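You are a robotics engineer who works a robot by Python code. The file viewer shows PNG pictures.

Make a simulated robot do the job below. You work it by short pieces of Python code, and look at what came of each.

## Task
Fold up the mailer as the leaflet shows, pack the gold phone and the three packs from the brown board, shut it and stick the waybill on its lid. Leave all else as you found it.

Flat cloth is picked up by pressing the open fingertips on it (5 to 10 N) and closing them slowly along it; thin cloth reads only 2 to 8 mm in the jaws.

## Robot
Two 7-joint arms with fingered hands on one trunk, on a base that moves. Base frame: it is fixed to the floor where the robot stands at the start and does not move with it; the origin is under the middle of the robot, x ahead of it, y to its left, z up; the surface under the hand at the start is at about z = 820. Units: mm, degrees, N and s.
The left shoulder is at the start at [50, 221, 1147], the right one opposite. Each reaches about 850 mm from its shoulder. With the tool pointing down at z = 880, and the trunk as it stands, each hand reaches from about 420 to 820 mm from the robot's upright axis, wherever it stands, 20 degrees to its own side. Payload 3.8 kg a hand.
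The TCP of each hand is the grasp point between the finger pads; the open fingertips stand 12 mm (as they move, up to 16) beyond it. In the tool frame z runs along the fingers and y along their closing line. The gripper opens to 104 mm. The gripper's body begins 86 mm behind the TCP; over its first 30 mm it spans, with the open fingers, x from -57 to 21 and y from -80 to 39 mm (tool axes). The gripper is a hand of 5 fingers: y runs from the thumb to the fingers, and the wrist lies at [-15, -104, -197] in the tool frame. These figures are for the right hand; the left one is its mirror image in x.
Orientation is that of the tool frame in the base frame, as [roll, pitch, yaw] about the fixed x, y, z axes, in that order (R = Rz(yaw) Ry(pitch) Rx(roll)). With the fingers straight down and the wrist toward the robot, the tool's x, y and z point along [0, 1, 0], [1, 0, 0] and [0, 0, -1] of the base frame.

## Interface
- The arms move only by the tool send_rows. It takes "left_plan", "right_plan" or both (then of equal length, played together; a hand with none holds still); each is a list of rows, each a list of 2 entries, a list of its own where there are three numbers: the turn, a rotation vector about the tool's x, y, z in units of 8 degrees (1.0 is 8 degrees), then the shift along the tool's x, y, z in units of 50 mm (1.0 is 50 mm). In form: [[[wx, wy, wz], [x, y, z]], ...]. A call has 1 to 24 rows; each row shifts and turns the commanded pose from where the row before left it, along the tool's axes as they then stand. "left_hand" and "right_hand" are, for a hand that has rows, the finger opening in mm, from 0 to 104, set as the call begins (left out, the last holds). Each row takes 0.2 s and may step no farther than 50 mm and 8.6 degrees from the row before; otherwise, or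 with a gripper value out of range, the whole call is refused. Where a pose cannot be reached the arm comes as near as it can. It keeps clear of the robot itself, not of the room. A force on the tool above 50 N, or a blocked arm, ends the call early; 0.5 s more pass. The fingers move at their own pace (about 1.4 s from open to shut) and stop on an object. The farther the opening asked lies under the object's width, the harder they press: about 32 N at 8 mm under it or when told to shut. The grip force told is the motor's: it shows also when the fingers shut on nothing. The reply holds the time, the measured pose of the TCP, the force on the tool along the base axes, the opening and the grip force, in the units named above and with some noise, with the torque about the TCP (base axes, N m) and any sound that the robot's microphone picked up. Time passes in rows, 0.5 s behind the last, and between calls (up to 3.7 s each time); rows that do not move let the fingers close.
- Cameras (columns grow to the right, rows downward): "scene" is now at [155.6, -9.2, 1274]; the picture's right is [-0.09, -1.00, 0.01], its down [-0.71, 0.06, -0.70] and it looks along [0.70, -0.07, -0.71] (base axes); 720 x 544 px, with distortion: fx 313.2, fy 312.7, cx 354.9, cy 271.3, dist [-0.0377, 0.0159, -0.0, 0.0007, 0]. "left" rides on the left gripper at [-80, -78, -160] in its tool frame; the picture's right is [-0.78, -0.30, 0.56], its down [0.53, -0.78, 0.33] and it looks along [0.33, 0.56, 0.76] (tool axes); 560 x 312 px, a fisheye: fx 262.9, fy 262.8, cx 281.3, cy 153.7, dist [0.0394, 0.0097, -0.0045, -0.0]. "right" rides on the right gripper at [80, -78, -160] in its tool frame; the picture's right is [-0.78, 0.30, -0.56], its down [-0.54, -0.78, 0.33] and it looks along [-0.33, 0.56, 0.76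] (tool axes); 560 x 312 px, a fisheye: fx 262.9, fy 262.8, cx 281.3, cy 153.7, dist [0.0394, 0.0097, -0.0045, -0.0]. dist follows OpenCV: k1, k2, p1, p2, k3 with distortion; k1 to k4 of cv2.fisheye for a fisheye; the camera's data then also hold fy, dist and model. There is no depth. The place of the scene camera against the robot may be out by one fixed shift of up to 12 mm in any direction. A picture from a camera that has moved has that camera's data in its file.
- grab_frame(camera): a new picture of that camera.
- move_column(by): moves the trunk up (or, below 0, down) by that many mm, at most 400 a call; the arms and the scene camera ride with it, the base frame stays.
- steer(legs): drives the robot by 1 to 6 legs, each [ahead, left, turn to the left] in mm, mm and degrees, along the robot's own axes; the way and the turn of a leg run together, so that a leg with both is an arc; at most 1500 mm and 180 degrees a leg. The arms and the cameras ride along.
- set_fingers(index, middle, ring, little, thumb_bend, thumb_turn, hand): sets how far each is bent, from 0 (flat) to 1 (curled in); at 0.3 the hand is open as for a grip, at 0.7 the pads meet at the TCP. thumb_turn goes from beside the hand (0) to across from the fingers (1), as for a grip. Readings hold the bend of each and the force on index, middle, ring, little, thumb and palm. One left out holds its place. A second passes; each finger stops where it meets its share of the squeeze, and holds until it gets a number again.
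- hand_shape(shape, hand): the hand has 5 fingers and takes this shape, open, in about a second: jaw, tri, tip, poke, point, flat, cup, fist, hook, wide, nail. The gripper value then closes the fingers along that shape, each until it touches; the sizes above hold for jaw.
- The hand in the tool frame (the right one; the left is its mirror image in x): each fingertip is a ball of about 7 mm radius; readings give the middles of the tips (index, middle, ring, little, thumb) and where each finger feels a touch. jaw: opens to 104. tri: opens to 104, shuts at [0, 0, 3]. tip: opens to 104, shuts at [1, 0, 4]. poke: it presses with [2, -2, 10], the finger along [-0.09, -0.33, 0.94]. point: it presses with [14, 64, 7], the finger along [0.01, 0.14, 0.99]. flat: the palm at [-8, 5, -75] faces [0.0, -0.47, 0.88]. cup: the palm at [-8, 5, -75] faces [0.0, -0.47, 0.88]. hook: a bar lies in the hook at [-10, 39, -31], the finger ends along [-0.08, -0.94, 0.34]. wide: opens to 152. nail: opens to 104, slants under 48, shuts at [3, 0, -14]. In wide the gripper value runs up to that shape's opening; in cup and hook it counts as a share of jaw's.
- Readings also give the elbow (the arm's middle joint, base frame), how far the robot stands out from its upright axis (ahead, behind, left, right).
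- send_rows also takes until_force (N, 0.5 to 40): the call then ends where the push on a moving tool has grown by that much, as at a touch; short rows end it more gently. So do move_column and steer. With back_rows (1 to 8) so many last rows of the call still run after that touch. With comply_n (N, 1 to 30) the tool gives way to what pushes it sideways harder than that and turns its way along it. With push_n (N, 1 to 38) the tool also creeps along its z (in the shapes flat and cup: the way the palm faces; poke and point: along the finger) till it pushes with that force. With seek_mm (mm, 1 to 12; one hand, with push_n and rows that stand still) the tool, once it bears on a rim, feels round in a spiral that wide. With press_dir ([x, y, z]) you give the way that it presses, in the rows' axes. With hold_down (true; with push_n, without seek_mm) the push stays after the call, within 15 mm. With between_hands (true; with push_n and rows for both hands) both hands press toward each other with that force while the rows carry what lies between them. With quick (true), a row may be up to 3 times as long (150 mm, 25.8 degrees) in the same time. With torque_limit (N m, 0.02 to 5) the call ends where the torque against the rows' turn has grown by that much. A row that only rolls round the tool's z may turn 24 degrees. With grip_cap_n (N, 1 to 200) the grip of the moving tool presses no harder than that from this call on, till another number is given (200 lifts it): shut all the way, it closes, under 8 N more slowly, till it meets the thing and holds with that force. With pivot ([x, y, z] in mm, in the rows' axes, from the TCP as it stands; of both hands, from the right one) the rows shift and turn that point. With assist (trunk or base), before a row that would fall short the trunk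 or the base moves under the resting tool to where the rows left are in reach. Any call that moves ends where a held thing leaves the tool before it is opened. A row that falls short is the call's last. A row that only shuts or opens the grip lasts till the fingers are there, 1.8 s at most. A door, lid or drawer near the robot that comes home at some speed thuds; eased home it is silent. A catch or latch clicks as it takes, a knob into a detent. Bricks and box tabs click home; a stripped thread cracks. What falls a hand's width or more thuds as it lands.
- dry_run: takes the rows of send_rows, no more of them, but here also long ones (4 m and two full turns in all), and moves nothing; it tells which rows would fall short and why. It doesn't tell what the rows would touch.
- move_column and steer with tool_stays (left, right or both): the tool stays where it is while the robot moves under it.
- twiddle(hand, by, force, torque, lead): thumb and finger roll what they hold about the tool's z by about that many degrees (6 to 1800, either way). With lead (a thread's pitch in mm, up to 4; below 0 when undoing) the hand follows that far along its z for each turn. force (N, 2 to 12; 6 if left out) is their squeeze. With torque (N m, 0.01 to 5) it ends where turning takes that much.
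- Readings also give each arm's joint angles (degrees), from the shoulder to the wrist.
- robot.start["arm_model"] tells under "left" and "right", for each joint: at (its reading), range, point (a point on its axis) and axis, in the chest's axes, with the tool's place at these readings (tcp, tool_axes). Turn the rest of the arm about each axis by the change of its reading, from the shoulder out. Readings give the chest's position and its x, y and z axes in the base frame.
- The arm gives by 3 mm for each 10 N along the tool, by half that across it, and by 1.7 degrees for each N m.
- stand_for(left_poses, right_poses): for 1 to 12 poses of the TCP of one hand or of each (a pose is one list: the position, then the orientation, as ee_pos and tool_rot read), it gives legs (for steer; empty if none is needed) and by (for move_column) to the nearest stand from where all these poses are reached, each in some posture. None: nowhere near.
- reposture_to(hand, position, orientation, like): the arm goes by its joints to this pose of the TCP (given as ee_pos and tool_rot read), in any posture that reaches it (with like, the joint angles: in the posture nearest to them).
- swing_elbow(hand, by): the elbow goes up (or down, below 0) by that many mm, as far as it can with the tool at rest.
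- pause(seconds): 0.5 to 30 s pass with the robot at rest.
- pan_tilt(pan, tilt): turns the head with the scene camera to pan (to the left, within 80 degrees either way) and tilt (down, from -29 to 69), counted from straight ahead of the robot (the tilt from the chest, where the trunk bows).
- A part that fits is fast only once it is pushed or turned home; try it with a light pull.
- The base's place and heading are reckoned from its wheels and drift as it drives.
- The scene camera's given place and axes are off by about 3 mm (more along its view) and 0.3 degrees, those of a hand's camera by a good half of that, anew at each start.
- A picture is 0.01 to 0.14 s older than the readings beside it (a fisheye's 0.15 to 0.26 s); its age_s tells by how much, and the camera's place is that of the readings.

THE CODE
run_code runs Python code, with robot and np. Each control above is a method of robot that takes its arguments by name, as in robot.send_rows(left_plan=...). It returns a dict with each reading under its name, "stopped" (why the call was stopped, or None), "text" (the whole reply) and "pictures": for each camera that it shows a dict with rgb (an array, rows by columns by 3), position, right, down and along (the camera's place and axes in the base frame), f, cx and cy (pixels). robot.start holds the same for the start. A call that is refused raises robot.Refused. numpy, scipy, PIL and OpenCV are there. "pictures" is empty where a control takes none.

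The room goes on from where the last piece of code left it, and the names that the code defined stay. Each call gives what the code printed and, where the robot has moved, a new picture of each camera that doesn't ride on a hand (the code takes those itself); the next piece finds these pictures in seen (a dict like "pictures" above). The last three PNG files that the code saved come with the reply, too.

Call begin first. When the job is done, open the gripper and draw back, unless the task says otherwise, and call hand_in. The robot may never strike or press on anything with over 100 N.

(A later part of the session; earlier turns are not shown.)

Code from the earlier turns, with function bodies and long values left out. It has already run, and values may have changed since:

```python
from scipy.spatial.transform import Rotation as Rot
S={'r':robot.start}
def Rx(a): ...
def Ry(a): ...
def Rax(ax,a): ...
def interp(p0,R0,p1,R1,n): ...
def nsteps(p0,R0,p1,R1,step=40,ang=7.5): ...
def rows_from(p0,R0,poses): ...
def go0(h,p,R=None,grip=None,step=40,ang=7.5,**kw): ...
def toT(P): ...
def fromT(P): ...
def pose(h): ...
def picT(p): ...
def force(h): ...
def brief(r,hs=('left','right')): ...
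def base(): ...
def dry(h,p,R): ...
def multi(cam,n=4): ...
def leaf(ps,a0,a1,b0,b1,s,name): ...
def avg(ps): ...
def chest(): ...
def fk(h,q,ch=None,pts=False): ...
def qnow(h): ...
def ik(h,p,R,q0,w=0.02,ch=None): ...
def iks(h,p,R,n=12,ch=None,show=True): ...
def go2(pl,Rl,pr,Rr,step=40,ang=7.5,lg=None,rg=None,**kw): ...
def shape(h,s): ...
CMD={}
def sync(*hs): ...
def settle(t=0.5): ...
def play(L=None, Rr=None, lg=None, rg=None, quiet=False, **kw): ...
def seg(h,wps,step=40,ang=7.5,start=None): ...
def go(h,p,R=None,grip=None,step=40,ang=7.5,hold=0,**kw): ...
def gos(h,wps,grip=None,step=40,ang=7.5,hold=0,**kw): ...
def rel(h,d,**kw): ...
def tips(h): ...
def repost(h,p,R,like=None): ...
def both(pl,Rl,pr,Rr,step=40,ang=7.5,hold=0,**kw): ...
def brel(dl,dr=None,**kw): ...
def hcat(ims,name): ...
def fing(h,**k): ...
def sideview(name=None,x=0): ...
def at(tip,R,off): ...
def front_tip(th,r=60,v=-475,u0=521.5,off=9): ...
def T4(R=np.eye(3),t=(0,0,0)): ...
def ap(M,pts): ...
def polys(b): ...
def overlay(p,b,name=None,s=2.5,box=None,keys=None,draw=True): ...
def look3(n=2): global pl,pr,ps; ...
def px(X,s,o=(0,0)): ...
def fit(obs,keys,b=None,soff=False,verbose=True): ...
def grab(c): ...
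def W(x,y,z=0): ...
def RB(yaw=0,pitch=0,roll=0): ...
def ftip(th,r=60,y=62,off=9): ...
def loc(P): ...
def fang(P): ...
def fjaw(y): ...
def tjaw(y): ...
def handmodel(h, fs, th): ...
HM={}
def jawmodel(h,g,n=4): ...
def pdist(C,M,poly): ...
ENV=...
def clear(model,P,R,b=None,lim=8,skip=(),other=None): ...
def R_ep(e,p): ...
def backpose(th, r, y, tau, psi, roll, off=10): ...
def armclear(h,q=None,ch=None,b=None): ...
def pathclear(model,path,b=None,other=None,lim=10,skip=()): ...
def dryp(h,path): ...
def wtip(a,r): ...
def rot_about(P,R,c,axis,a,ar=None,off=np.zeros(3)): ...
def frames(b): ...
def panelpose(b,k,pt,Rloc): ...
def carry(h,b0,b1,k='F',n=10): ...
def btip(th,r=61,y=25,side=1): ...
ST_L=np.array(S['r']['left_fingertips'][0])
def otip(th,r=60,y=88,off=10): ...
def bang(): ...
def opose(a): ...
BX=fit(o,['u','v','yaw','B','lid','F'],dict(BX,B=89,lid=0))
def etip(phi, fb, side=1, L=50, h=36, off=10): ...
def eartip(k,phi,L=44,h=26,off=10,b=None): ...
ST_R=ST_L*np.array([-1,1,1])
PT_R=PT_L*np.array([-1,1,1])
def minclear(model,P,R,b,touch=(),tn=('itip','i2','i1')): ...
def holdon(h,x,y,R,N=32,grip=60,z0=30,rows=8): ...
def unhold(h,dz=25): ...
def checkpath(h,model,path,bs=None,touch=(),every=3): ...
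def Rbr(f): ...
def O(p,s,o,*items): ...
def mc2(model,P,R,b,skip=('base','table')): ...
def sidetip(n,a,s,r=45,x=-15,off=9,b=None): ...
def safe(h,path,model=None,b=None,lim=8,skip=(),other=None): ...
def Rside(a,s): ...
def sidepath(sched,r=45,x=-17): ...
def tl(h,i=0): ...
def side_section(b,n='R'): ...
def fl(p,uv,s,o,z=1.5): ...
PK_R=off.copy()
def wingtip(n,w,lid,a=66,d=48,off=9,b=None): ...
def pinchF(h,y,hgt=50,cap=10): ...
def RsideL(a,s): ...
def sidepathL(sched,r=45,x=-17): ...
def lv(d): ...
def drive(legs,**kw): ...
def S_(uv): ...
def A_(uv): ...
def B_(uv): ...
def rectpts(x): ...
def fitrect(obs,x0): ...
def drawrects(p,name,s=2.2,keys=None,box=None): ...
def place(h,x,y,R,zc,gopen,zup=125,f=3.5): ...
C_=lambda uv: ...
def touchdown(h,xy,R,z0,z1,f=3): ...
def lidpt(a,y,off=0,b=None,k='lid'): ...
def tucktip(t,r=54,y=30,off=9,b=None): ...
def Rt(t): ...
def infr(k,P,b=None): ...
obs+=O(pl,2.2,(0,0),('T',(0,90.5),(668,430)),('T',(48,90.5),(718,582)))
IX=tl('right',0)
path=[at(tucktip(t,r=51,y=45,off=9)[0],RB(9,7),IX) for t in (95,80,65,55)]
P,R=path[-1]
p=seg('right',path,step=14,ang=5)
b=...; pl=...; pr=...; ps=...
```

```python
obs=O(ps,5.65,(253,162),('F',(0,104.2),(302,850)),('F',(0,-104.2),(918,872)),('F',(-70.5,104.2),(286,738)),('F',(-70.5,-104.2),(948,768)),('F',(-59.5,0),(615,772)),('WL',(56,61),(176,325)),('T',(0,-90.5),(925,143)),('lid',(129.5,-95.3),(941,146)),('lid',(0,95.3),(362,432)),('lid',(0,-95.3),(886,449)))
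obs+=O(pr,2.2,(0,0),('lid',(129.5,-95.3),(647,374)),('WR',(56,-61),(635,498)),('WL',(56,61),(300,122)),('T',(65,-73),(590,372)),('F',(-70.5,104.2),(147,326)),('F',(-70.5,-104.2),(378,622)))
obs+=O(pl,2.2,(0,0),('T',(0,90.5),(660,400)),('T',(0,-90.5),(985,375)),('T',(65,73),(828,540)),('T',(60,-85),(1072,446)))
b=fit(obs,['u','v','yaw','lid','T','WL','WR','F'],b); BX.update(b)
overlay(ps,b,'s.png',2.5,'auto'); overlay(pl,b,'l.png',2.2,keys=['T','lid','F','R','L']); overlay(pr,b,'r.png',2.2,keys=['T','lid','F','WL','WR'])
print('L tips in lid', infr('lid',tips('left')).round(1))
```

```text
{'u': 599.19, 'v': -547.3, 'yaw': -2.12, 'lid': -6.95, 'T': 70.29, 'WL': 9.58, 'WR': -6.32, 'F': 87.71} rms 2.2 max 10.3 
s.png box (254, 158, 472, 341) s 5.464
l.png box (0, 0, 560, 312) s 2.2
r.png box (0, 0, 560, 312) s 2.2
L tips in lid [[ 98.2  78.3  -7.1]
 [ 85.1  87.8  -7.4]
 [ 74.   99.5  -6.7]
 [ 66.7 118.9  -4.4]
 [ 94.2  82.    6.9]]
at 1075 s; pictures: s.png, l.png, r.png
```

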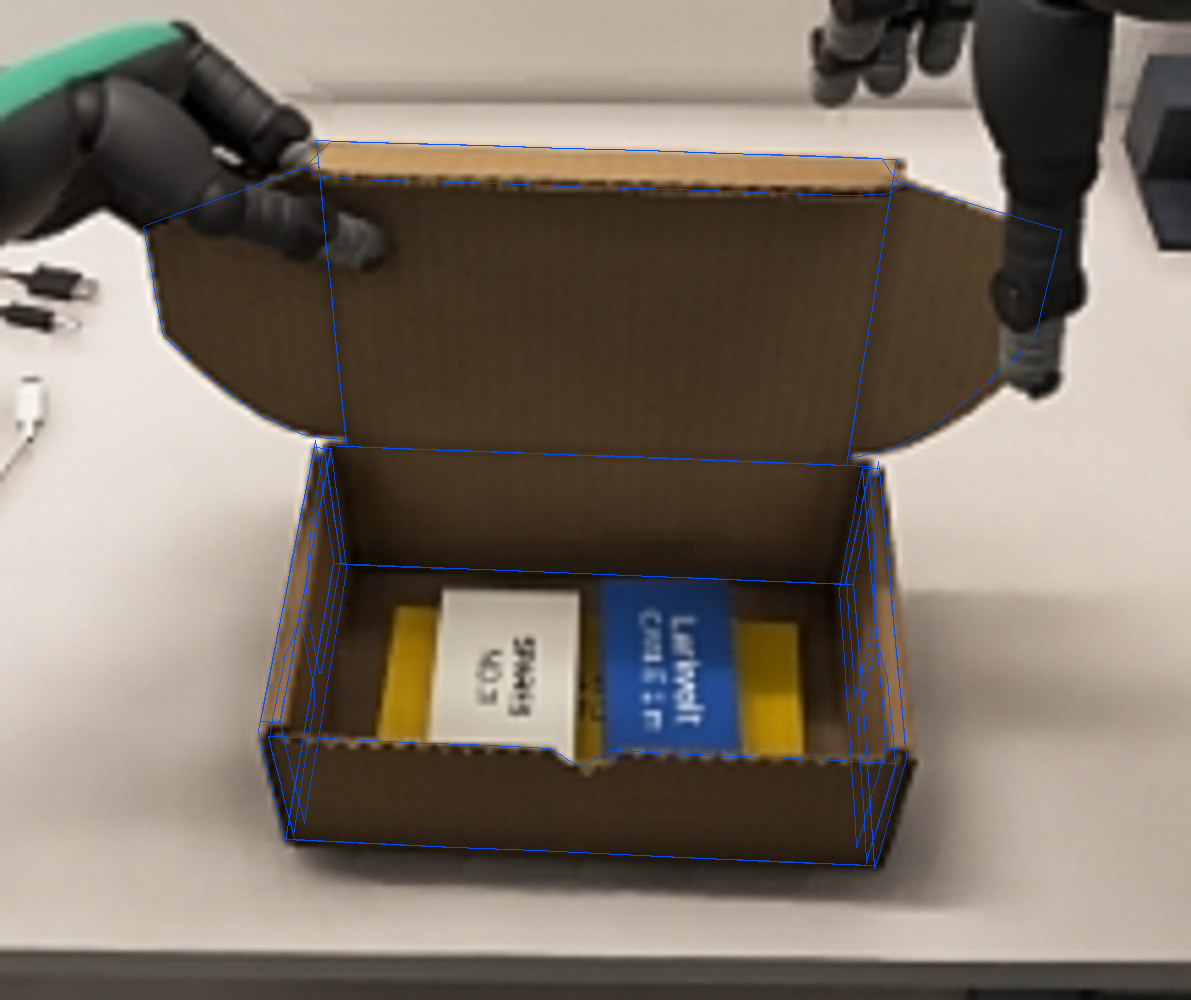

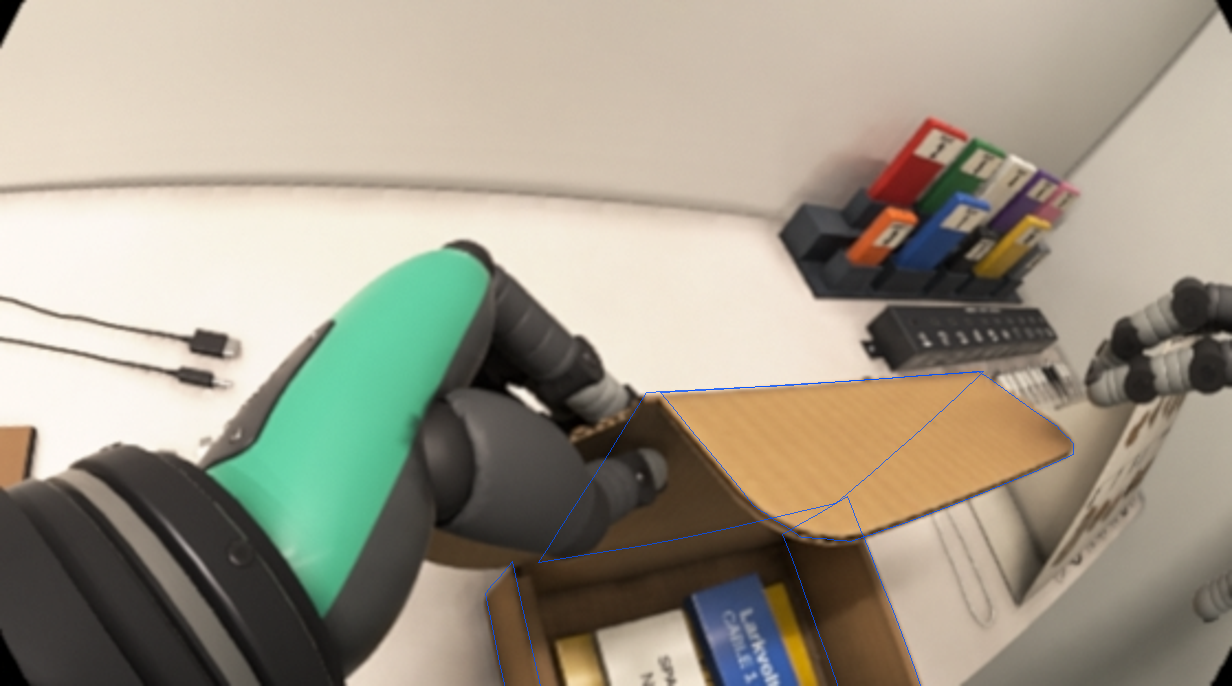

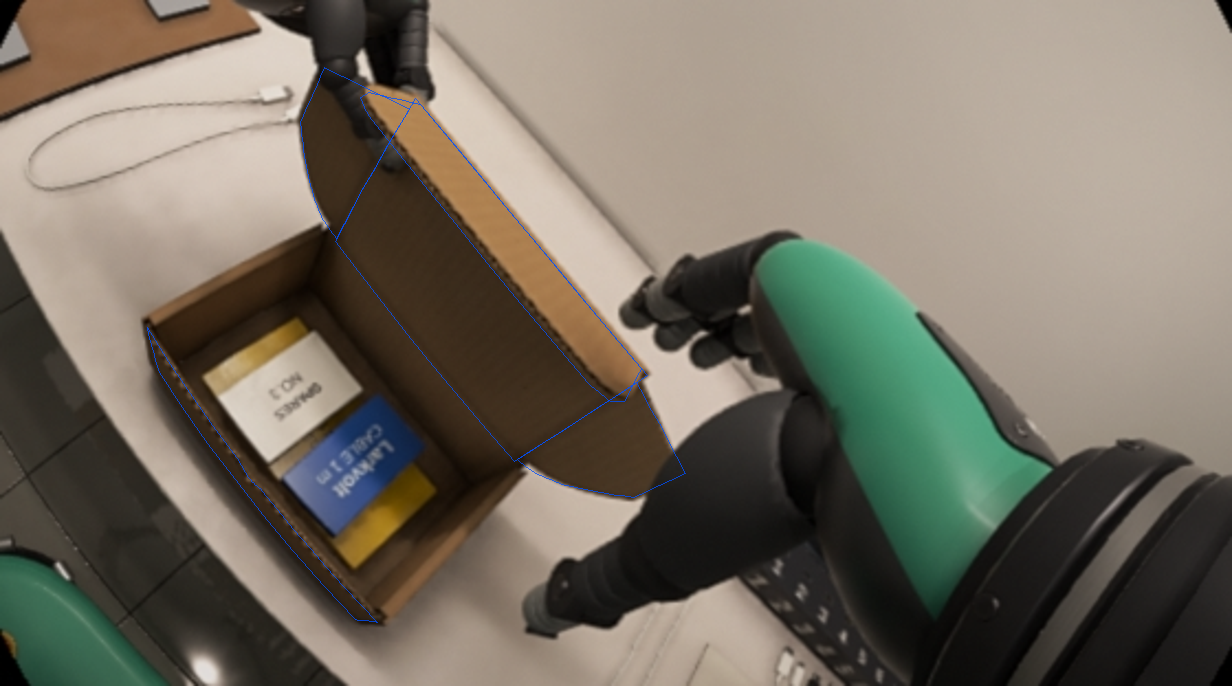

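```python
sync('left')
r=play(L=[CMD['left']]*5,lg=50,grip_cap_n=200,quiet=True)
P,R=CMD['left']
p=seg('left',[(P-R[:,2]*95,R)],step=18)
if safe('left',p): r=play(L=p+[p[-1]])
print({h:list(HM[h].keys()) for h in HM}); print(ENV)
ps=avg(multi('scene',2)); pl=avg(multi('left',2)); pr=avg(multi('right',2))
overlay(ps,BX,'s.png',2.5,'auto'); overlay(pl,BX,'l.png',2.2,keys=['T','lid','F','WL','WR']); overlay(pr,BX,'r.png',2.2,keys=['T','lid','F','WL','WR'])
```

```text
t 1080.4 stopped: None
  left [ 687.4 -386.  1038.2] [-172.7   57.1   94.8] F [-0.5  0.  -0.1] M [0.01 0.03 0.01] gap 48.1 gf 0.0 ff [0.0, 0.0, 0.0, 0.0, 0.0, 0.1]
{'left': ['point', 'poke', 'nail', 'flat', 'flat1'], 'right': ['point', 'poke', 'nail', 'flat', 'flat1']}
{'leaflet': (array([[  -0.02,    0.49,   -0.87,  515.  ],
       [  -1.  ,    0.  ,    0.02, -907.  ],
       [   0.  ,    0.87,    0.49,  822.  ],
       [   0.  ,    0.  ,    0.  ,    1.  ]]), [(0, 0), (420, 0), (420, 300), (0, 300)]), 'table': (array([[  1. ,   0. ,   0. ,   0. ],
       [  0. ,   1. ,   0. ,   0. ],
       [  0. ,   0. ,   1. , 820.5],
       [  0. ,   0. ,   0. ,   1. ]]), [(488, -1378), (993, -1378), (993, 340), (488, 340)]), 'wall': (array([[  0.,  -0.,  -1., 995.],
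       [  0.,   1.,  -0.,   0.],
       [  1.,   0.,   0.,   0.],
       [  0.,   0.,   0.,   1.]]), [(0, -1500), (2000, -1500), (2000, 500), (0, 500)]), 'rack': (array([[   1.,    0.,    0.,    0.],
       [   0.,    0.,   -1., -828.],
       [   0.,    1.,    0.,    0.],
       [   0.,    0.,    0.,    1.]]), [(880, 820), (990, 820), (990, 900), (880, 900)]), 'packs': (array([[  1.,   0.,   0.,   0.],
       [  0.,   1.,   0.,   0.],
       [  0.,   0.,   1., 843.],
       [  0.,   0.,   0.,   1.]]), [(500, -185), (790, -185), (790, 200), (500, 200)]), 'prF': (array([[  0.  ,  -0.14,   0.99, 612.  ],
       [  0.  ,   0.99,   0.14,  33.  ],
       [  1.  ,   0.  ,   0.  ,   0.  ],
       [  0.  ,   0.  ,   0.  ,   1.  ]]), [(825, 0), (898, 0), (898, 108), (825, 108)]), 'prT': (array([[  0.99,  -0.14,   0.  , 612.  ],
       [  0.14,   0.99,   0.  ,  33.  ],
       [  0.  ,   0.  ,   1.  , 898.  ],
       [  0.  ,   0.  ,   0.  ,   1.  ]]), [(0, 0), (120, 0), (120, 108), (0, 108)]), 'bill': (array([[  0.99,  -0.14,   0.  , 663.  ],
       [  0.14,   0.99,   0.  , 125.  ],
       [  0.  ,   0.  ,   1.  , 899.  ],
       [  0.  ,   0.  ,   0.  ,   1.  ]]), [(-39, -58), (39, -58), (39, 58), (-39, 58)])}
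s.png box (254, 158, 472, 341) s 5.464
l.png box (0, 0, 560, 312) s 2.2
r.png box (0, 0, 560, 312) s 2.2
at 1080 s; pictures: scene, s.png, l.png, r.png
```

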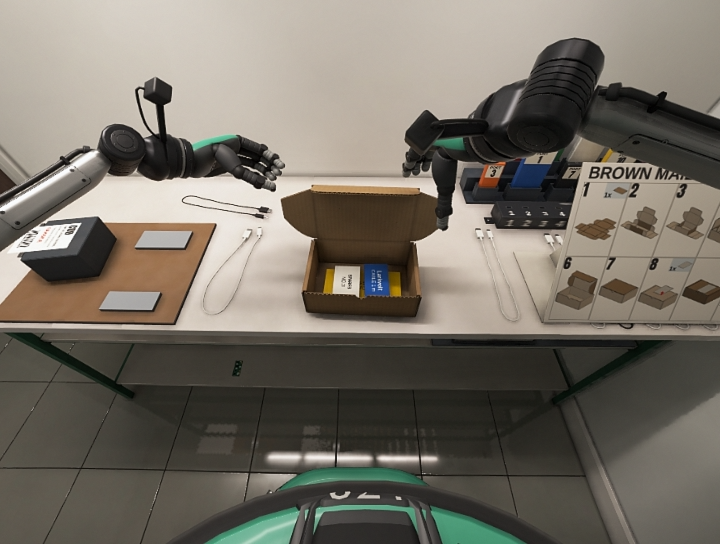

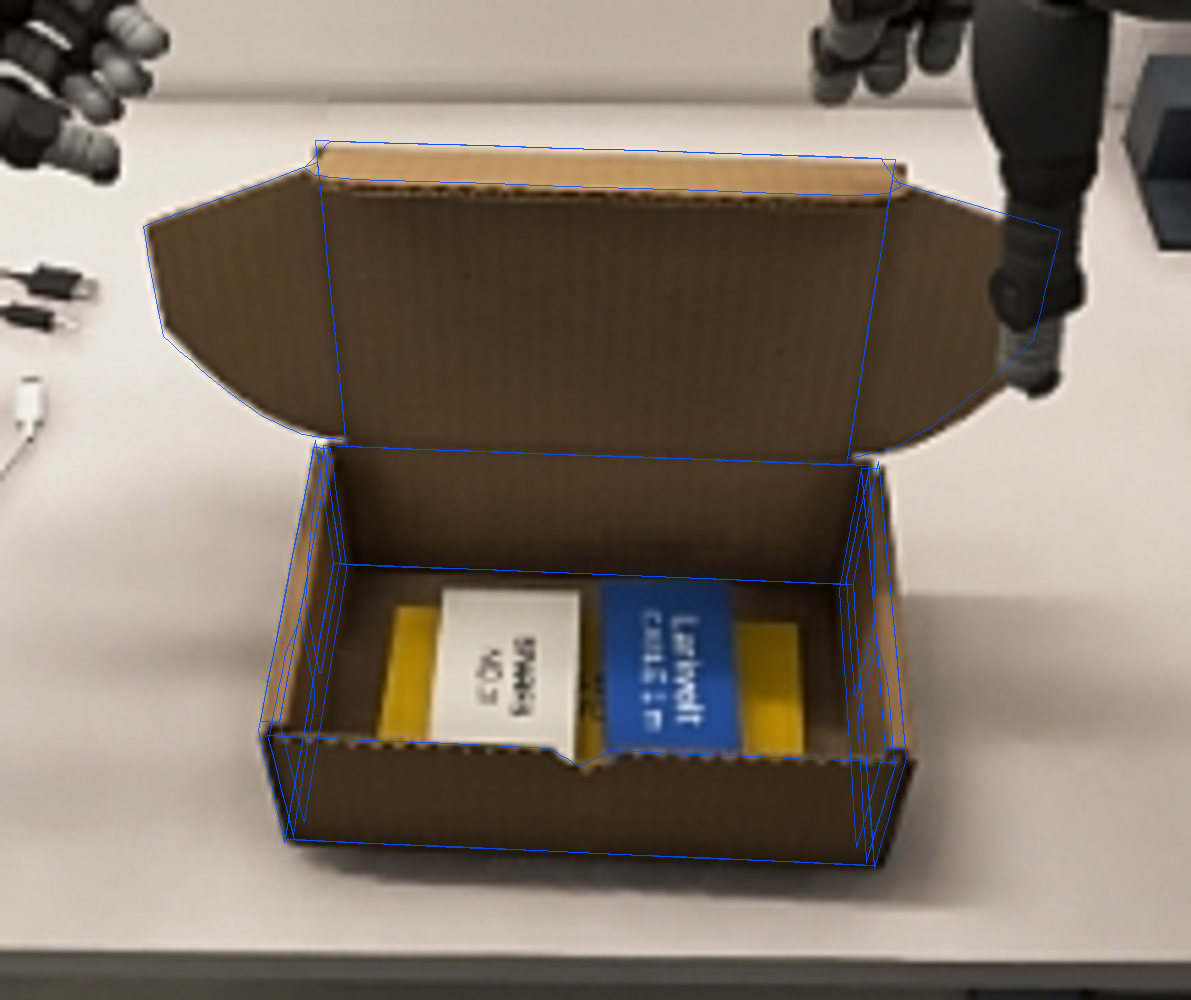

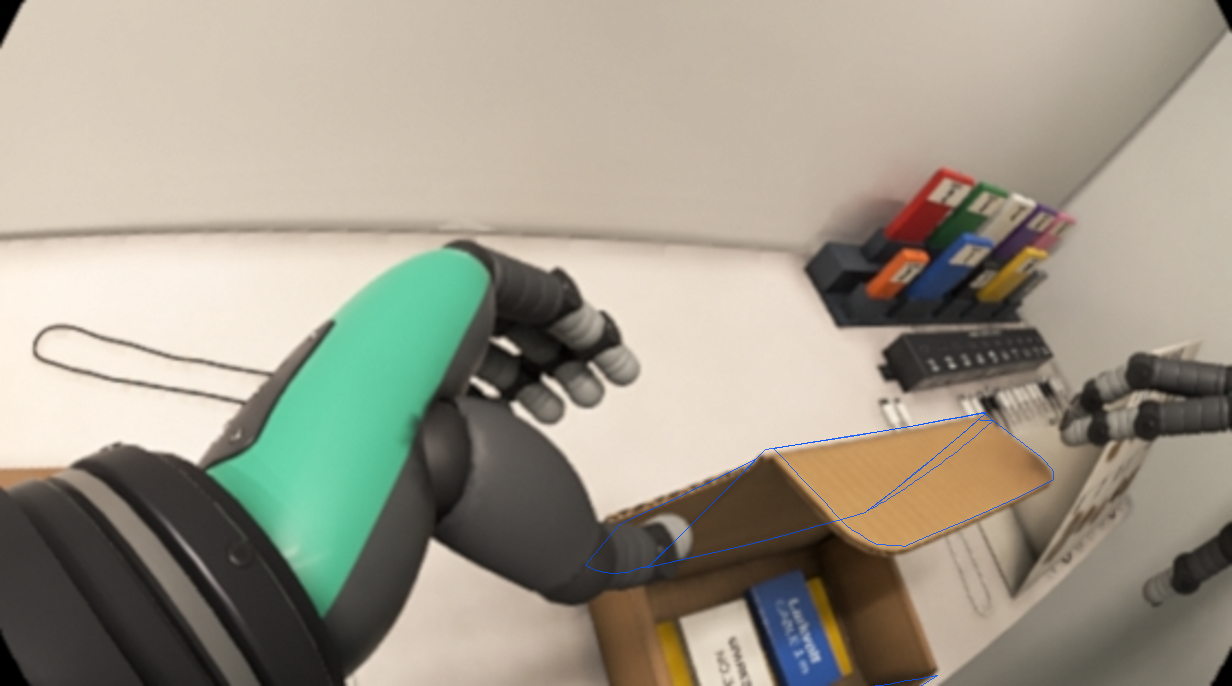

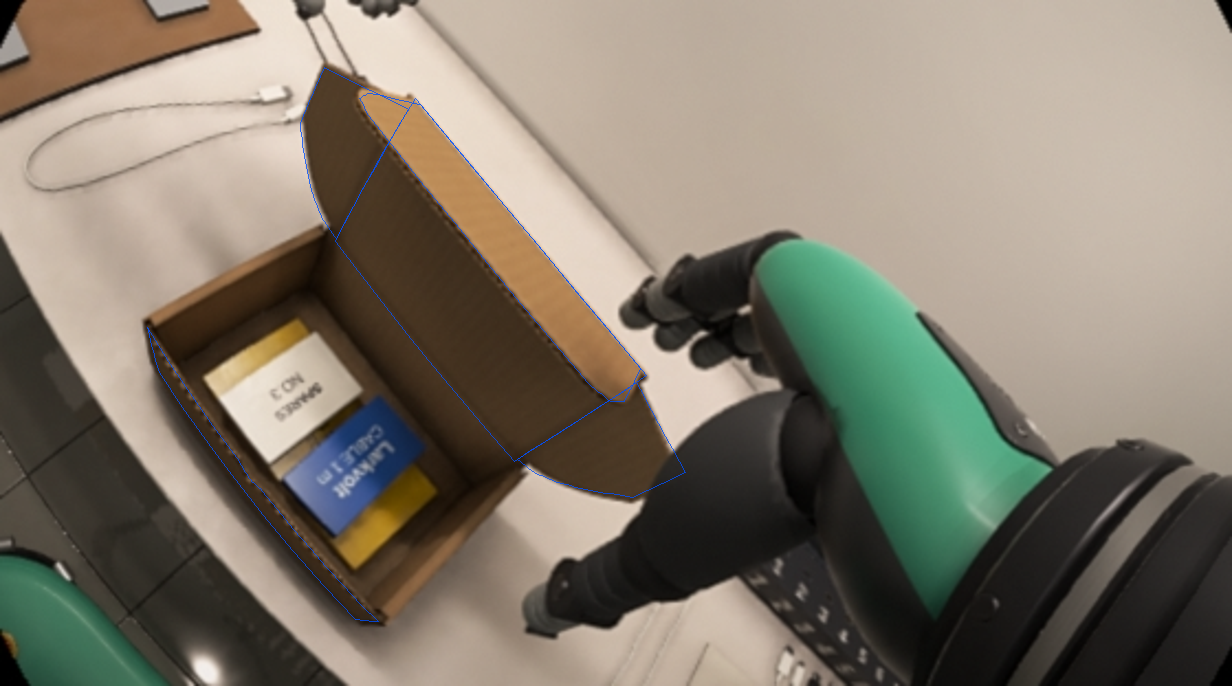

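```python
BX['lid']=-6; BX['T']=70.5
print(ST_R,ST_L,PT_R,PK_R)
for k in ('flat1','point'):
    C,rad,nm=HM['right'][k]
    print(k,[(n,c.round(0).tolist(),round(float(r_),0)) for c,r_,n in zip(C,rad,nm)][::3])
```

```text
[ 11.8  96.8 -25.5] [-11.8  96.8 -25.5] [13.8 63.7  0. ] [2.1 0.  3.6]
flat1 [('i0', [7.0, 24.0, -76.0], 10.0), ('i0', [7.0, 44.0, -65.0], 10.0), ('i0', [7.0, 65.0, -54.0], 9.0), ('i1', [7.0, 84.0, -35.0], 8.0), ('m0', [-10.0, 24.0, -76.0], 10.0), ('m0', [-10.0, 25.0, -52.0], 10.0), ('m0', [-10.0, 26.0, -28.0], 9.0), ('m1', [-10.0, 0.0, -28.0], 8.0), ('mtip', [-10.0, -8.0, -50.0], 7.0), ('r0', [-27.0, 25.0, -61.0], 10.0), ('r0', [-27.0, 26.0, -37.0], 9.0), ('r1', [-27.0, 9.0, -29.0], 8.0), ('r2', [-27.0, -5.0, -44.0], 7.0), ('l0', [-44.0, 24.0, -71.0], 10.0), ('l0', [-44.0, 25.0, -48.0], 9.0), ('l1', [-44.0, 17.0, -33.0], 9.0), ('l2', [-44.0, -3.0, -41.0], 8.0), ('t0', [12.0, -28.0, -88.0], 16.0), ('t0', [14.0, -24.0, -63.0], 12.0), ('t1', [16.0, -15.0, -42.0], 10.0), ('t1', [17.0, 6.0, -27.0], 9.0), ('ttip', [18.0, 32.0, -27.0], 7.0), ('palm0', [4.0, 2.0, -86.0], 16.0), ('palm0', [1.0, -18.0, -97.0], 17.0), ('palm0', [-1.0, -38.0, -108.0], 18.0), ('palm0', [-15.0, 8.0, -82.0], 15.0), ('palm0', [-15.0, -12.0, -93.0], 16.0), ('palm0', [-15.0, -32.0, -104.0], 17.0), ('palm0', [-40.0, 15.0, -78.0], 15.0), ('palm0', [-38.0, -5.0, -89.0], 16.0), ('palm0', [-35.0, -25.0, -101.0], 17.0), ('palmtip', [-33.0, -45.0, -112.0], 18.0), ('wrist0', [-15.0, -66.0, -142.0], 36.0), ('wrist0', [-15.0, -78.0, -160.0], 39.0), ('wrist0', [-15.0, -91.0, -179.0], 43.0), ('wristtip', [-15.0, -104.0, -197.0], 46.0), ('cam0', [68.0, -82.0, -168.0], 24.0), ('cam0', [49.0, -89.0, -179.0], 18.0), ('camtip', [30.0, -95.0, -190.0], 12.0)]
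point [('i0', [7.0, 24.0, -76.0], 10.0), ('i0', [8.0, 38.0, -58.0], 10.0), ('i0', [9.0, 51.0, -40.0], 9.0), ('i1', [11.0, 58.0, -14.0], 8.0), ('m0', [-10.0, 24.0, -76.0], 10.0), ('m0', [-10.0, 25.0, -52.0], 10.0), ('m0', [-10.0, 26.0, -28.0], 9.0), ('m1', [-10.0, 0.0, -28.0], 8.0), ('mtip', [-10.0, -8.0, -50.0], 7.0), ('r0', [-27.0, 25.0, -61.0], 10.0), ('r0', [-27.0, 26.0, -37.0], 9.0), ('r1', [-27.0, 9.0, -29.0], 8.0), ('r2', [-27.0, -5.0, -44.0], 7.0), ('l0', [-44.0, 24.0, -71.0], 10.0), ('l0', [-44.0, 25.0, -48.0], 9.0), ('l1', [-44.0, 17.0, -33.0], 9.0), ('l2', [-44.0, -3.0, -41.0], 8.0), ('t0', [12.0, -28.0, -88.0], 16.0), ('t0', [14.0, -24.0, -63.0], 12.0), ('t1', [16.0, -15.0, -42.0], 10.0), ('t1', [17.0, 6.0, -27.0], 9.0), ('ttip', [18.0, 32.0, -27.0], 7.0), ('palm0', [4.0, 2.0, -86.0], 16.0), ('palm0', [1.0, -18.0, -97.0], 17.0), ('palm0', [-1.0, -38.0, -108.0], 18.0), ('palm0', [-15.0, 8.0, -82.0], 15.0), ('palm0', [-15.0, -12.0, -93.0], 16.0), ('palm0', [-15.0, -32.0, -104.0], 17.0), ('palm0', [-40.0, 15.0, -78.0], 15.0), ('palm0', [-38.0, -5.0, -89.0], 16.0), ('palm0', [-35.0, -25.0, -101.0], 17.0), ('palmtip', [-33.0, -45.0, -112.0], 18.0), ('wrist0', [-15.0, -66.0, -142.0], 36.0), ('wrist0', [-15.0, -78.0, -160.0], 39.0), ('wrist0', [-15.0, -91.0, -179.0], 43.0), ('wristtip', [-15.0, -104.0, -197.0], 46.0), ('cam0', [68.0, -82.0, -168.0], 24.0), ('cam0', [49.0, -89.0, -179.0], 18.0), ('camtip', [30.0, -95.0, -190.0], 12.0)]
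at 1080 s; pictures: none, as the robot has not moved
```

```python
def holdpose(h,yc,yaw=None,roll=0,r=7,b=None,dz=0):
    # TCP so that thumb/index tips (118 apart) rest on the tuck flap near its crease
    b=b or BX; s=1 if h=='right' else -1
    R=RB(s*90 if yaw is None else yaw,0,0)@Ry(roll)
    mid=np.array([s*3.0,0,3.0])
    P=ap(frames(b)['T'],[(r,yc,-8.5)])[0]+[0,0,dz]
    return at(P,R,mid)
ql=qnow('left'); qr=qnow('right')
for yaw in(-93,):
  for roll in(-30,-15,0,15,30):
    P,R=holdpose('left',5,yaw,roll); q,e,m=ik('left',P,R,ql); print(yaw,roll,P.round(0),R[:,2].round(2),round(e,1),round(m),q.round(0),armclear('left',q,b=BX))
mL=jawmodel('left',104,1)
Ph,Rh=holdpose('left',5,-93,0)
for yaw in(100,85,70,55,40):
  for pitch in (0,-15):
    out=[]
    for w in(-10,30,70,100,130):
        tip,bb=wingtip('R',w,BX['lid'],a=64,d=50,off=-9); P,R=at(tip,RB(yaw,pitch),ST_R)
        q,e,m=ik('right',P,R,qr)
        c=minclear(HM['right']['flat1'],P,R,bb,touch=('WR',)); o=clear(HM['right']['flat1'],P,R,None,200,list(ENV),other=(mL,Ph,Rh)).get('other')
        out.append((w,round(e),round(m),c[0],c[1],o[2],armclear('right',q)['leaflet']))
    print(yaw,pitch,out)
```

```text
-93 -30 [ 679. -545. 1034.] [-0.5   0.04 -0.87] 43.4 9 [ 90.  -5. -82.  11. 123. -94. -66.] {'leaflet': 452, 'table': 333, 'box': 135, 'elbow': [410.0, -374.0, 1227.0]}
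-93 -15 [ 679. -545. 1035.] [-0.26  0.02 -0.97] 13.3 9 [ 90.  -6. -77.  11. 115. -92. -73.] {'leaflet': 445, 'table': 339, 'box': 143, 'elbow': [409.0, -379.0, 1232.0]}
-93 0 [ 678. -545. 1036.] [ 0.  0. -1.] 0.0 33 [ 83.  10. -68.  47. 102. -81. -64.] {'leaflet': 444, 'table': 308, 'box': 144, 'elbow': [411.0, -293.0, 1200.0]}
-93 15 [ 677. -545. 1036.] [ 0.26 -0.02 -0.97] 0.0 45 [ 78.  22. -66.  70.  92. -68. -59.] {'leaflet': 446, 'table': 287, 'box': 135, 'elbow': [395.0, -238.0, 1176.0]}
-93 30 [ 676. -545. 1037.] [ 0.5  -0.04 -0.87] 0.0 52 [ 71.  29. -64.  87.  79. -58. -57.] {'leaflet': 449, 'table': 269, 'box': 120, 'elbow': [374.0, -203.0, 1150.0]}
100 0 [(-10, 6, 9, -14, 'leaflet', 110, 22), (30, 0, 27, -9, 'leaflet', 105, 9), (70, 0, 33, -3, 'leaflet', 91, 19), (100, 0, 35, 16, 'leaflet', 75, 37), (130, 0, 36, 17, 'WR', 54, 56)]
100 -15 [(-10, 0, 27, 5, 'WR', 106, 75), (30, 0, 30, 14, 'WR', 101, 69), (70, 0, 33, 21, 'WR', 85, 85), (100, 0, 34, 19, 'WR', 66, 102), (130, 0, 34, 12, 'WR', 45, 119)]
85 0 [(-10, 0, 36, -24, 'leaflet', 110, 0), (30, 0, 42, -27, 'leaflet', 106, 0), (70, 0, 45, 1, 'leaflet', 93, 22), (100, 0, 47, 21, 'leaflet', 78, 42), (130, 0, 46, 23, 'WR', 59, 58)]
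85 -15 [(-10, 0, 35, 3, 'WR', 106, 62), (30, 0, 37, 12, 'WR', 102, 64), (70, 0, 38, 20, 'WR', 88, 84), (100, 0, 39, 21, 'WR', 71, 104), (130, 0, 40, 17, 'WR', 50, 120)]
70 0 [(-10, 0, 51, -20, 'leaflet', 110, 6), (30, 0, 54, 4, 'leaflet', 107, 32), (70, 0, 50, 26, 'WR', 94, 61), (100, 0, 47, 31, 'WR', 80, 78), (130, 0, 48, 28, 'WR', 63, 89)]
70 -15 [(-10, 0, 41, 1, 'WR', 105, 63), (30, 0, 42, 9, 'WR', 103, 74), (70, 0, 43, 18, 'WR', 90, 100), (100, 0, 44, 22, 'WR', 74, 120), (130, 0, 44, 20, 'WR', 53, 135)]
55 0 [(-10, 0, 54, 10, 'WR', 109, 48), (30, 0, 45, 14, 'WR', 107, 78), (70, 0, 37, 23, 'WR', 95, 109), (100, 0, 34, 29, 'WR', 82, 125), (130, 0, 36, 31, 'WR', 66, 134)]
55 -15 [(-10, 0, 45, 2, 'WR', 103, 80), (30, 0, 46, 6, 'WR', 103, 99), (70, 0, 41, 16, 'WR', 91, 128), (100, 0, 39, 22, 'WR', 76, 148), (130, 0, 41, 23, 'WR', 56, 162)]
40 0 [(-10, 0, 41, 12, 'WR', 107, 95), (30, 0, 33, 12, 'WR', 107, 124), (70, 0, 26, 20, 'WR', 96, 156), (100, 0, 24, 27, 'WR', 83, 173), (130, 0, 26, 32, 'WR', 67, 182)]
40 -15 [(-10, 0, 47, 4, 'WR', 100, 109), (30, 0, 39, 4, 'WR', 102, 131), (70, 0, 32, 13, 'WR', 91, 163), (100, 0, 31, 20, 'WR', 77, 183), (130, 0, 33, 24, 'WR', 59, 196)]
at 1080 s; pictures: none, as the robot has not moved
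```

```python
sync()
p=seg('right',[(CMD['right'][0]+[0,-40,25],None),((590,-760,1090),RB(45,-8))],step=30)
if safe('right',p,jawmodel('right',98)): play(Rr=p,quiet=True)
shape('right','point'); fing('right',index=0)
P,R=CMD['left']
Ph,Rh=holdpose('left',3,-93,10,r=8)
p=seg('left',[(P+[0,0,50],R),(Ph+[0,70,60],Rh),(Ph+[0,0,25],Rh)],step=30)
shape('left','tip')
if safe('left',p,mL): r=play(L=p+[p[-1]]*2,lg=104)
print(np.array(S['r']['left_fingertips']).round(1)); print(infr('T',tips('left')).round(1)); print(tl('right',0))
ps=avg(multi('scene',2)); pl=avg(multi('left',2)); pr=avg(multi('right',2))
overlay(ps,BX,'s.png',2.5,'auto'); overlay(pl,BX,'l.png',2.2,keys=['T','lid','F','WL','WR']); overlay(pr,BX,'r.png',2.2,keys=['T','lid','F','WL','WR'])
```

```text
right point [0.27, 0.98, 0.98, 0.96, 0.96, 0.59] [[13.0, 62.1, 1.1], [-8.9, -8.0, -55.1], [-25.2, -10.1, -60.6], [-38.1, -11.4, -61.9], [18.8, 32.1, -25.7]] None
left tip [0.33, 0.91, 0.93, 0.94, 0.35, 0.98] [[0.0, 53.8, 3.7], [8.5, -4.2, -42.9], [24.8, -7.3, -51.5], [36.8, -9.1, -57.9], [-0.5, -59.1, 1.2]] None
t 1091.6 stopped: None
  left [ 677.  -550.1 1061.3] [-179.9   -9.8   -5.2] F [ 0.3 -0.1 -0.3] M [-0.03  0.01 -0.01] gap 94.2 gf 0.0 ff [0.0, 0.0, 0.0, 0.0, 0.1, 0.0]
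[[  0.1  55.7   4.5]
 [  8.2  -4.1 -47. ]
 [ 24.5  -6.7 -54.9]
 [ 36.5  -7.6 -62.3]
 [  0.4 -59.4   1.3]]
[[  17.3  -55.5  -30.4]
 [  37.2    4.1  -78.8]
 [  28.2    5.9  -94.6]
 [  22.6    6.2 -107.6]
 [  13.4   59.4  -36. ]]
[ 11.9  95.4 -25.1]
s.png box (254, 160, 472, 342) s 5.495
l.png box (0, 0, 560, 312) s 2.2
r.png box (0, 0, 560, 312) s 2.2
at 1095 s; pictures: scene, s.png, l.png, r.png
```

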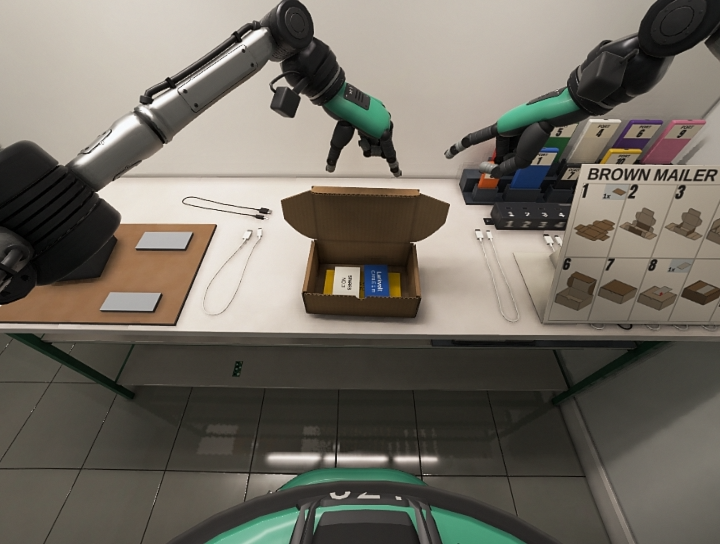

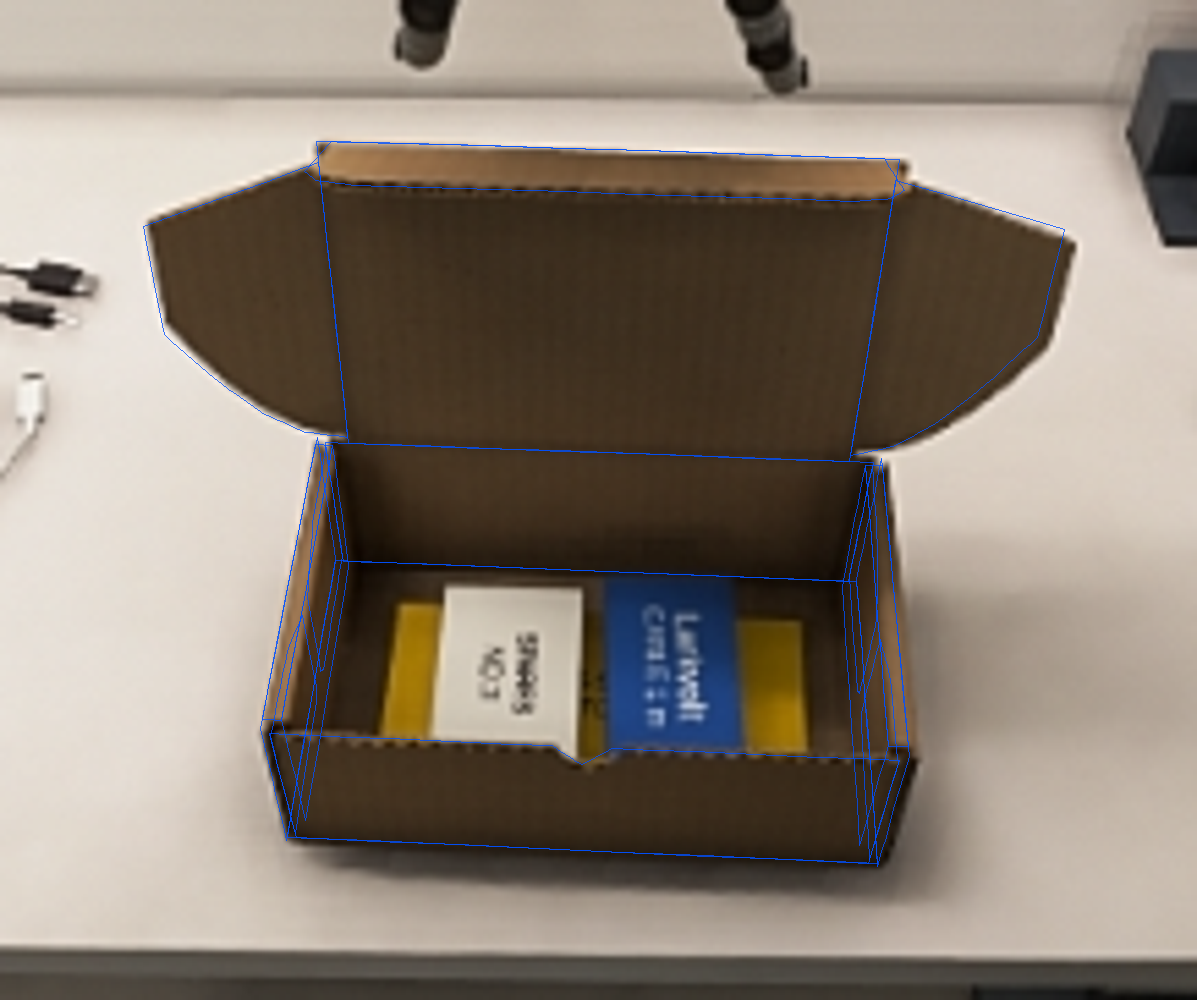

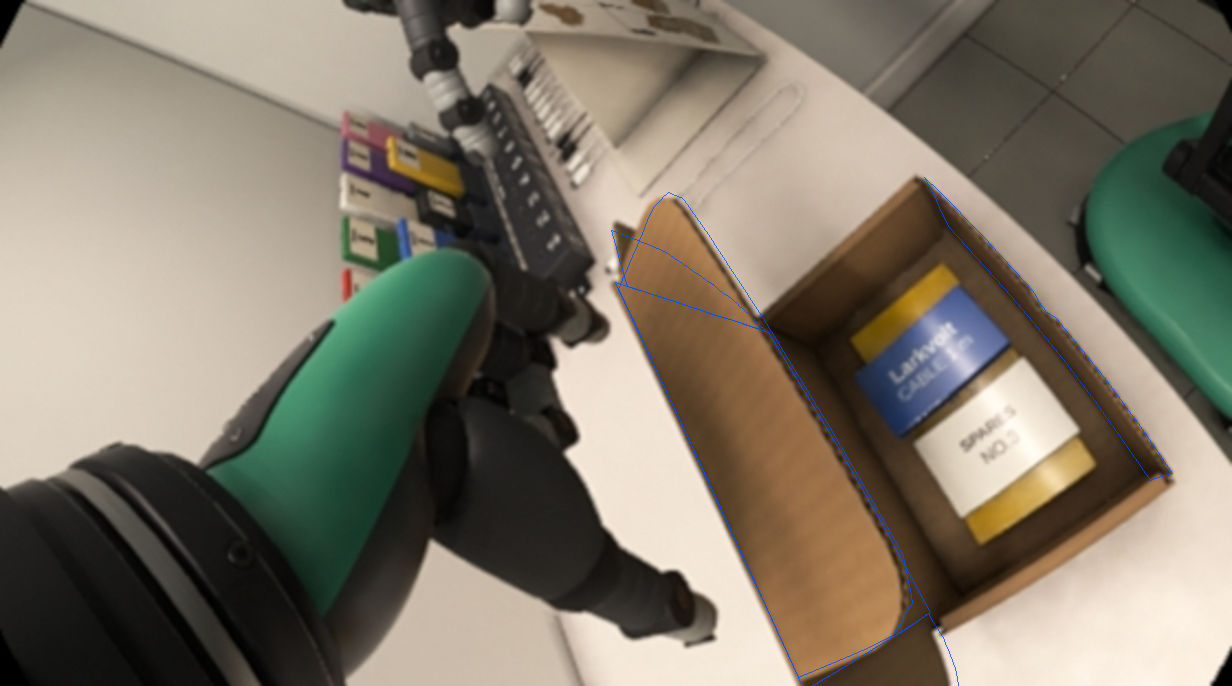

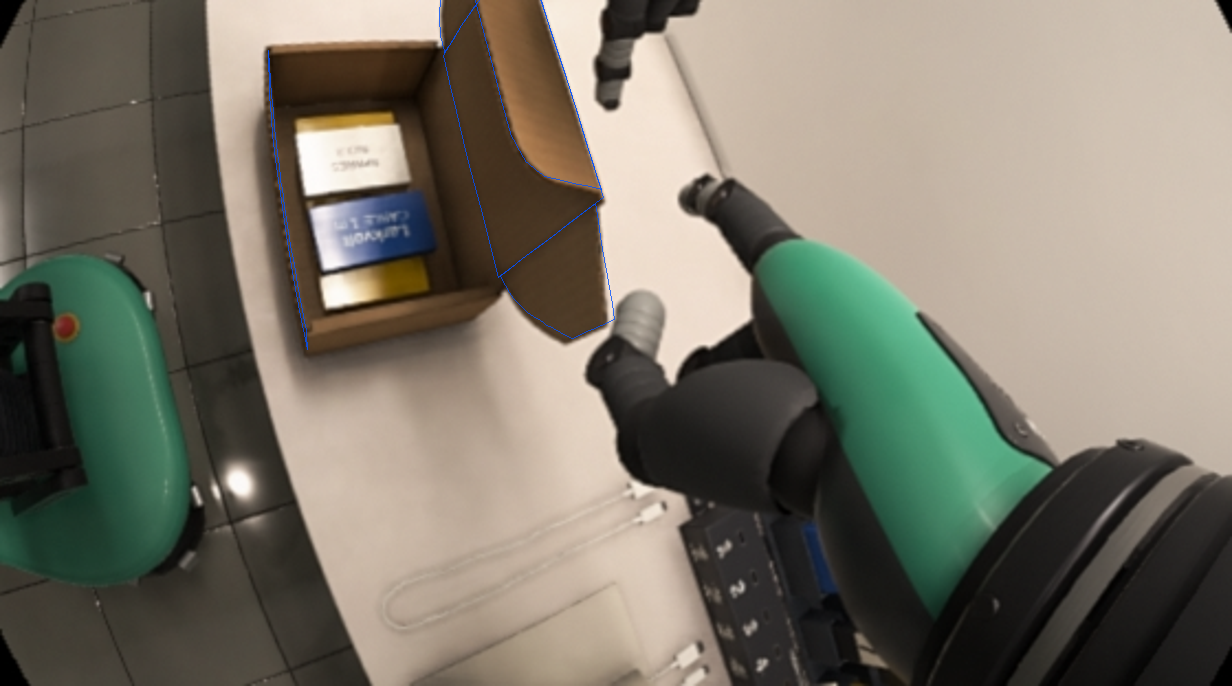

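```python
def twotip(h,yc,r,off,roll=10,b=None):
    b=b or BX; s=1 if h=='right' else -1
    ti,tt=tl(h,0),tl(h,4); R=RB(s*90,0,0)@Ry(-s*roll)
    d=R@(ti-tt); d/=np.linalg.norm(d); want=frames(b)['base'][:3,1]*s
    ax=np.cross(d,want); R=Rot.from_rotvec(ax/np.linalg.norm(ax)*np.arcsin(np.linalg.norm(ax))).as_matrix()@R
    return at(ap(frames(b)['T'],[(r,yc,-off)])[0],R,(ti+tt)/2)
BX['lid']=-5.5; BX['WR']=-2
Ph,Rh=twotip('left',0,9,8.5)
go('left',Ph+[0,0,8],Rh,step=10,hold=1,quiet=True); print(infr('T',tips('left'))[[0,4]].round(1))
r=go('left',Ph+[0,0,-6],Rh,step=3,until_force=2.5); print(infr('T',tips('left'))[[0,4]].round(1))
pd=(CMD['left'][1].T@np.array([0,0,-1.0])).round(3).tolist()
r=play(L=[CMD['left']]*8,push_n=10,hold_down=True,press_dir=pd); print(infr('T',tips('left'))[[0,4]].round(1))
ps=avg(multi('scene',2)); pl=avg(multi('left',2)); pr=avg(multi('right',2))
overlay(ps,BX,'s.png',2.5,'auto'); overlay(pl,BX,'l.png',2.2,keys=['T','lid','F','WL','WR']); overlay(pr,BX,'r.png',2.2,keys=['T','lid','F','WL','WR'])
```

```text
[[ 13.3 -59.3 -15.2]
 [ 12.5  56.2 -15.3]]
t 1099.2 stopped: stopped in row 5 (left hand): the force on the tool changed by as much as was asked; the commanded pose now lies on the row's line, as far along as the tool got
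  left [ 671.4 -553.5 1035.9] [178.9 -10.   -2.1] F [-1.1  0.2 -0.2] M [0.03 0.01 0.03] gap 94.2 gf 0.1 ff [0.1, 0.0, 0.0, 0.0, 0.6, 0.0]
  > stopped in row 5 (left hand): the force on the tool changed by as much as was asked; the commanded pose now lies on the row's line, as far along as the tool got
[[  9.8 -58.3  -8.6]
 [  8.7  55.9  -8.8]]
t 1101.6 stopped: None
  left [ 670.5 -553.9 1032.5] [179.5 -10.2  -2.2] F [ 1.4 -0.3  9.9] M [ 0.58  0.02 -0.05] gap 95.3 gf 0.1 ff [0.3, 0.1, 0.0, 0.0, 8.8, 0.1]
[[  8.8 -61.8  -5.3]
 [  9.4  54.1  -5. ]]
s.png box (254, 160, 472, 342) s 5.495
l.png box (0, 0, 560, 312) s 2.2
r.png box (0, 0, 560, 312) s 2.2
at 1105 s; pictures: scene, s.png, l.png, r.png
```

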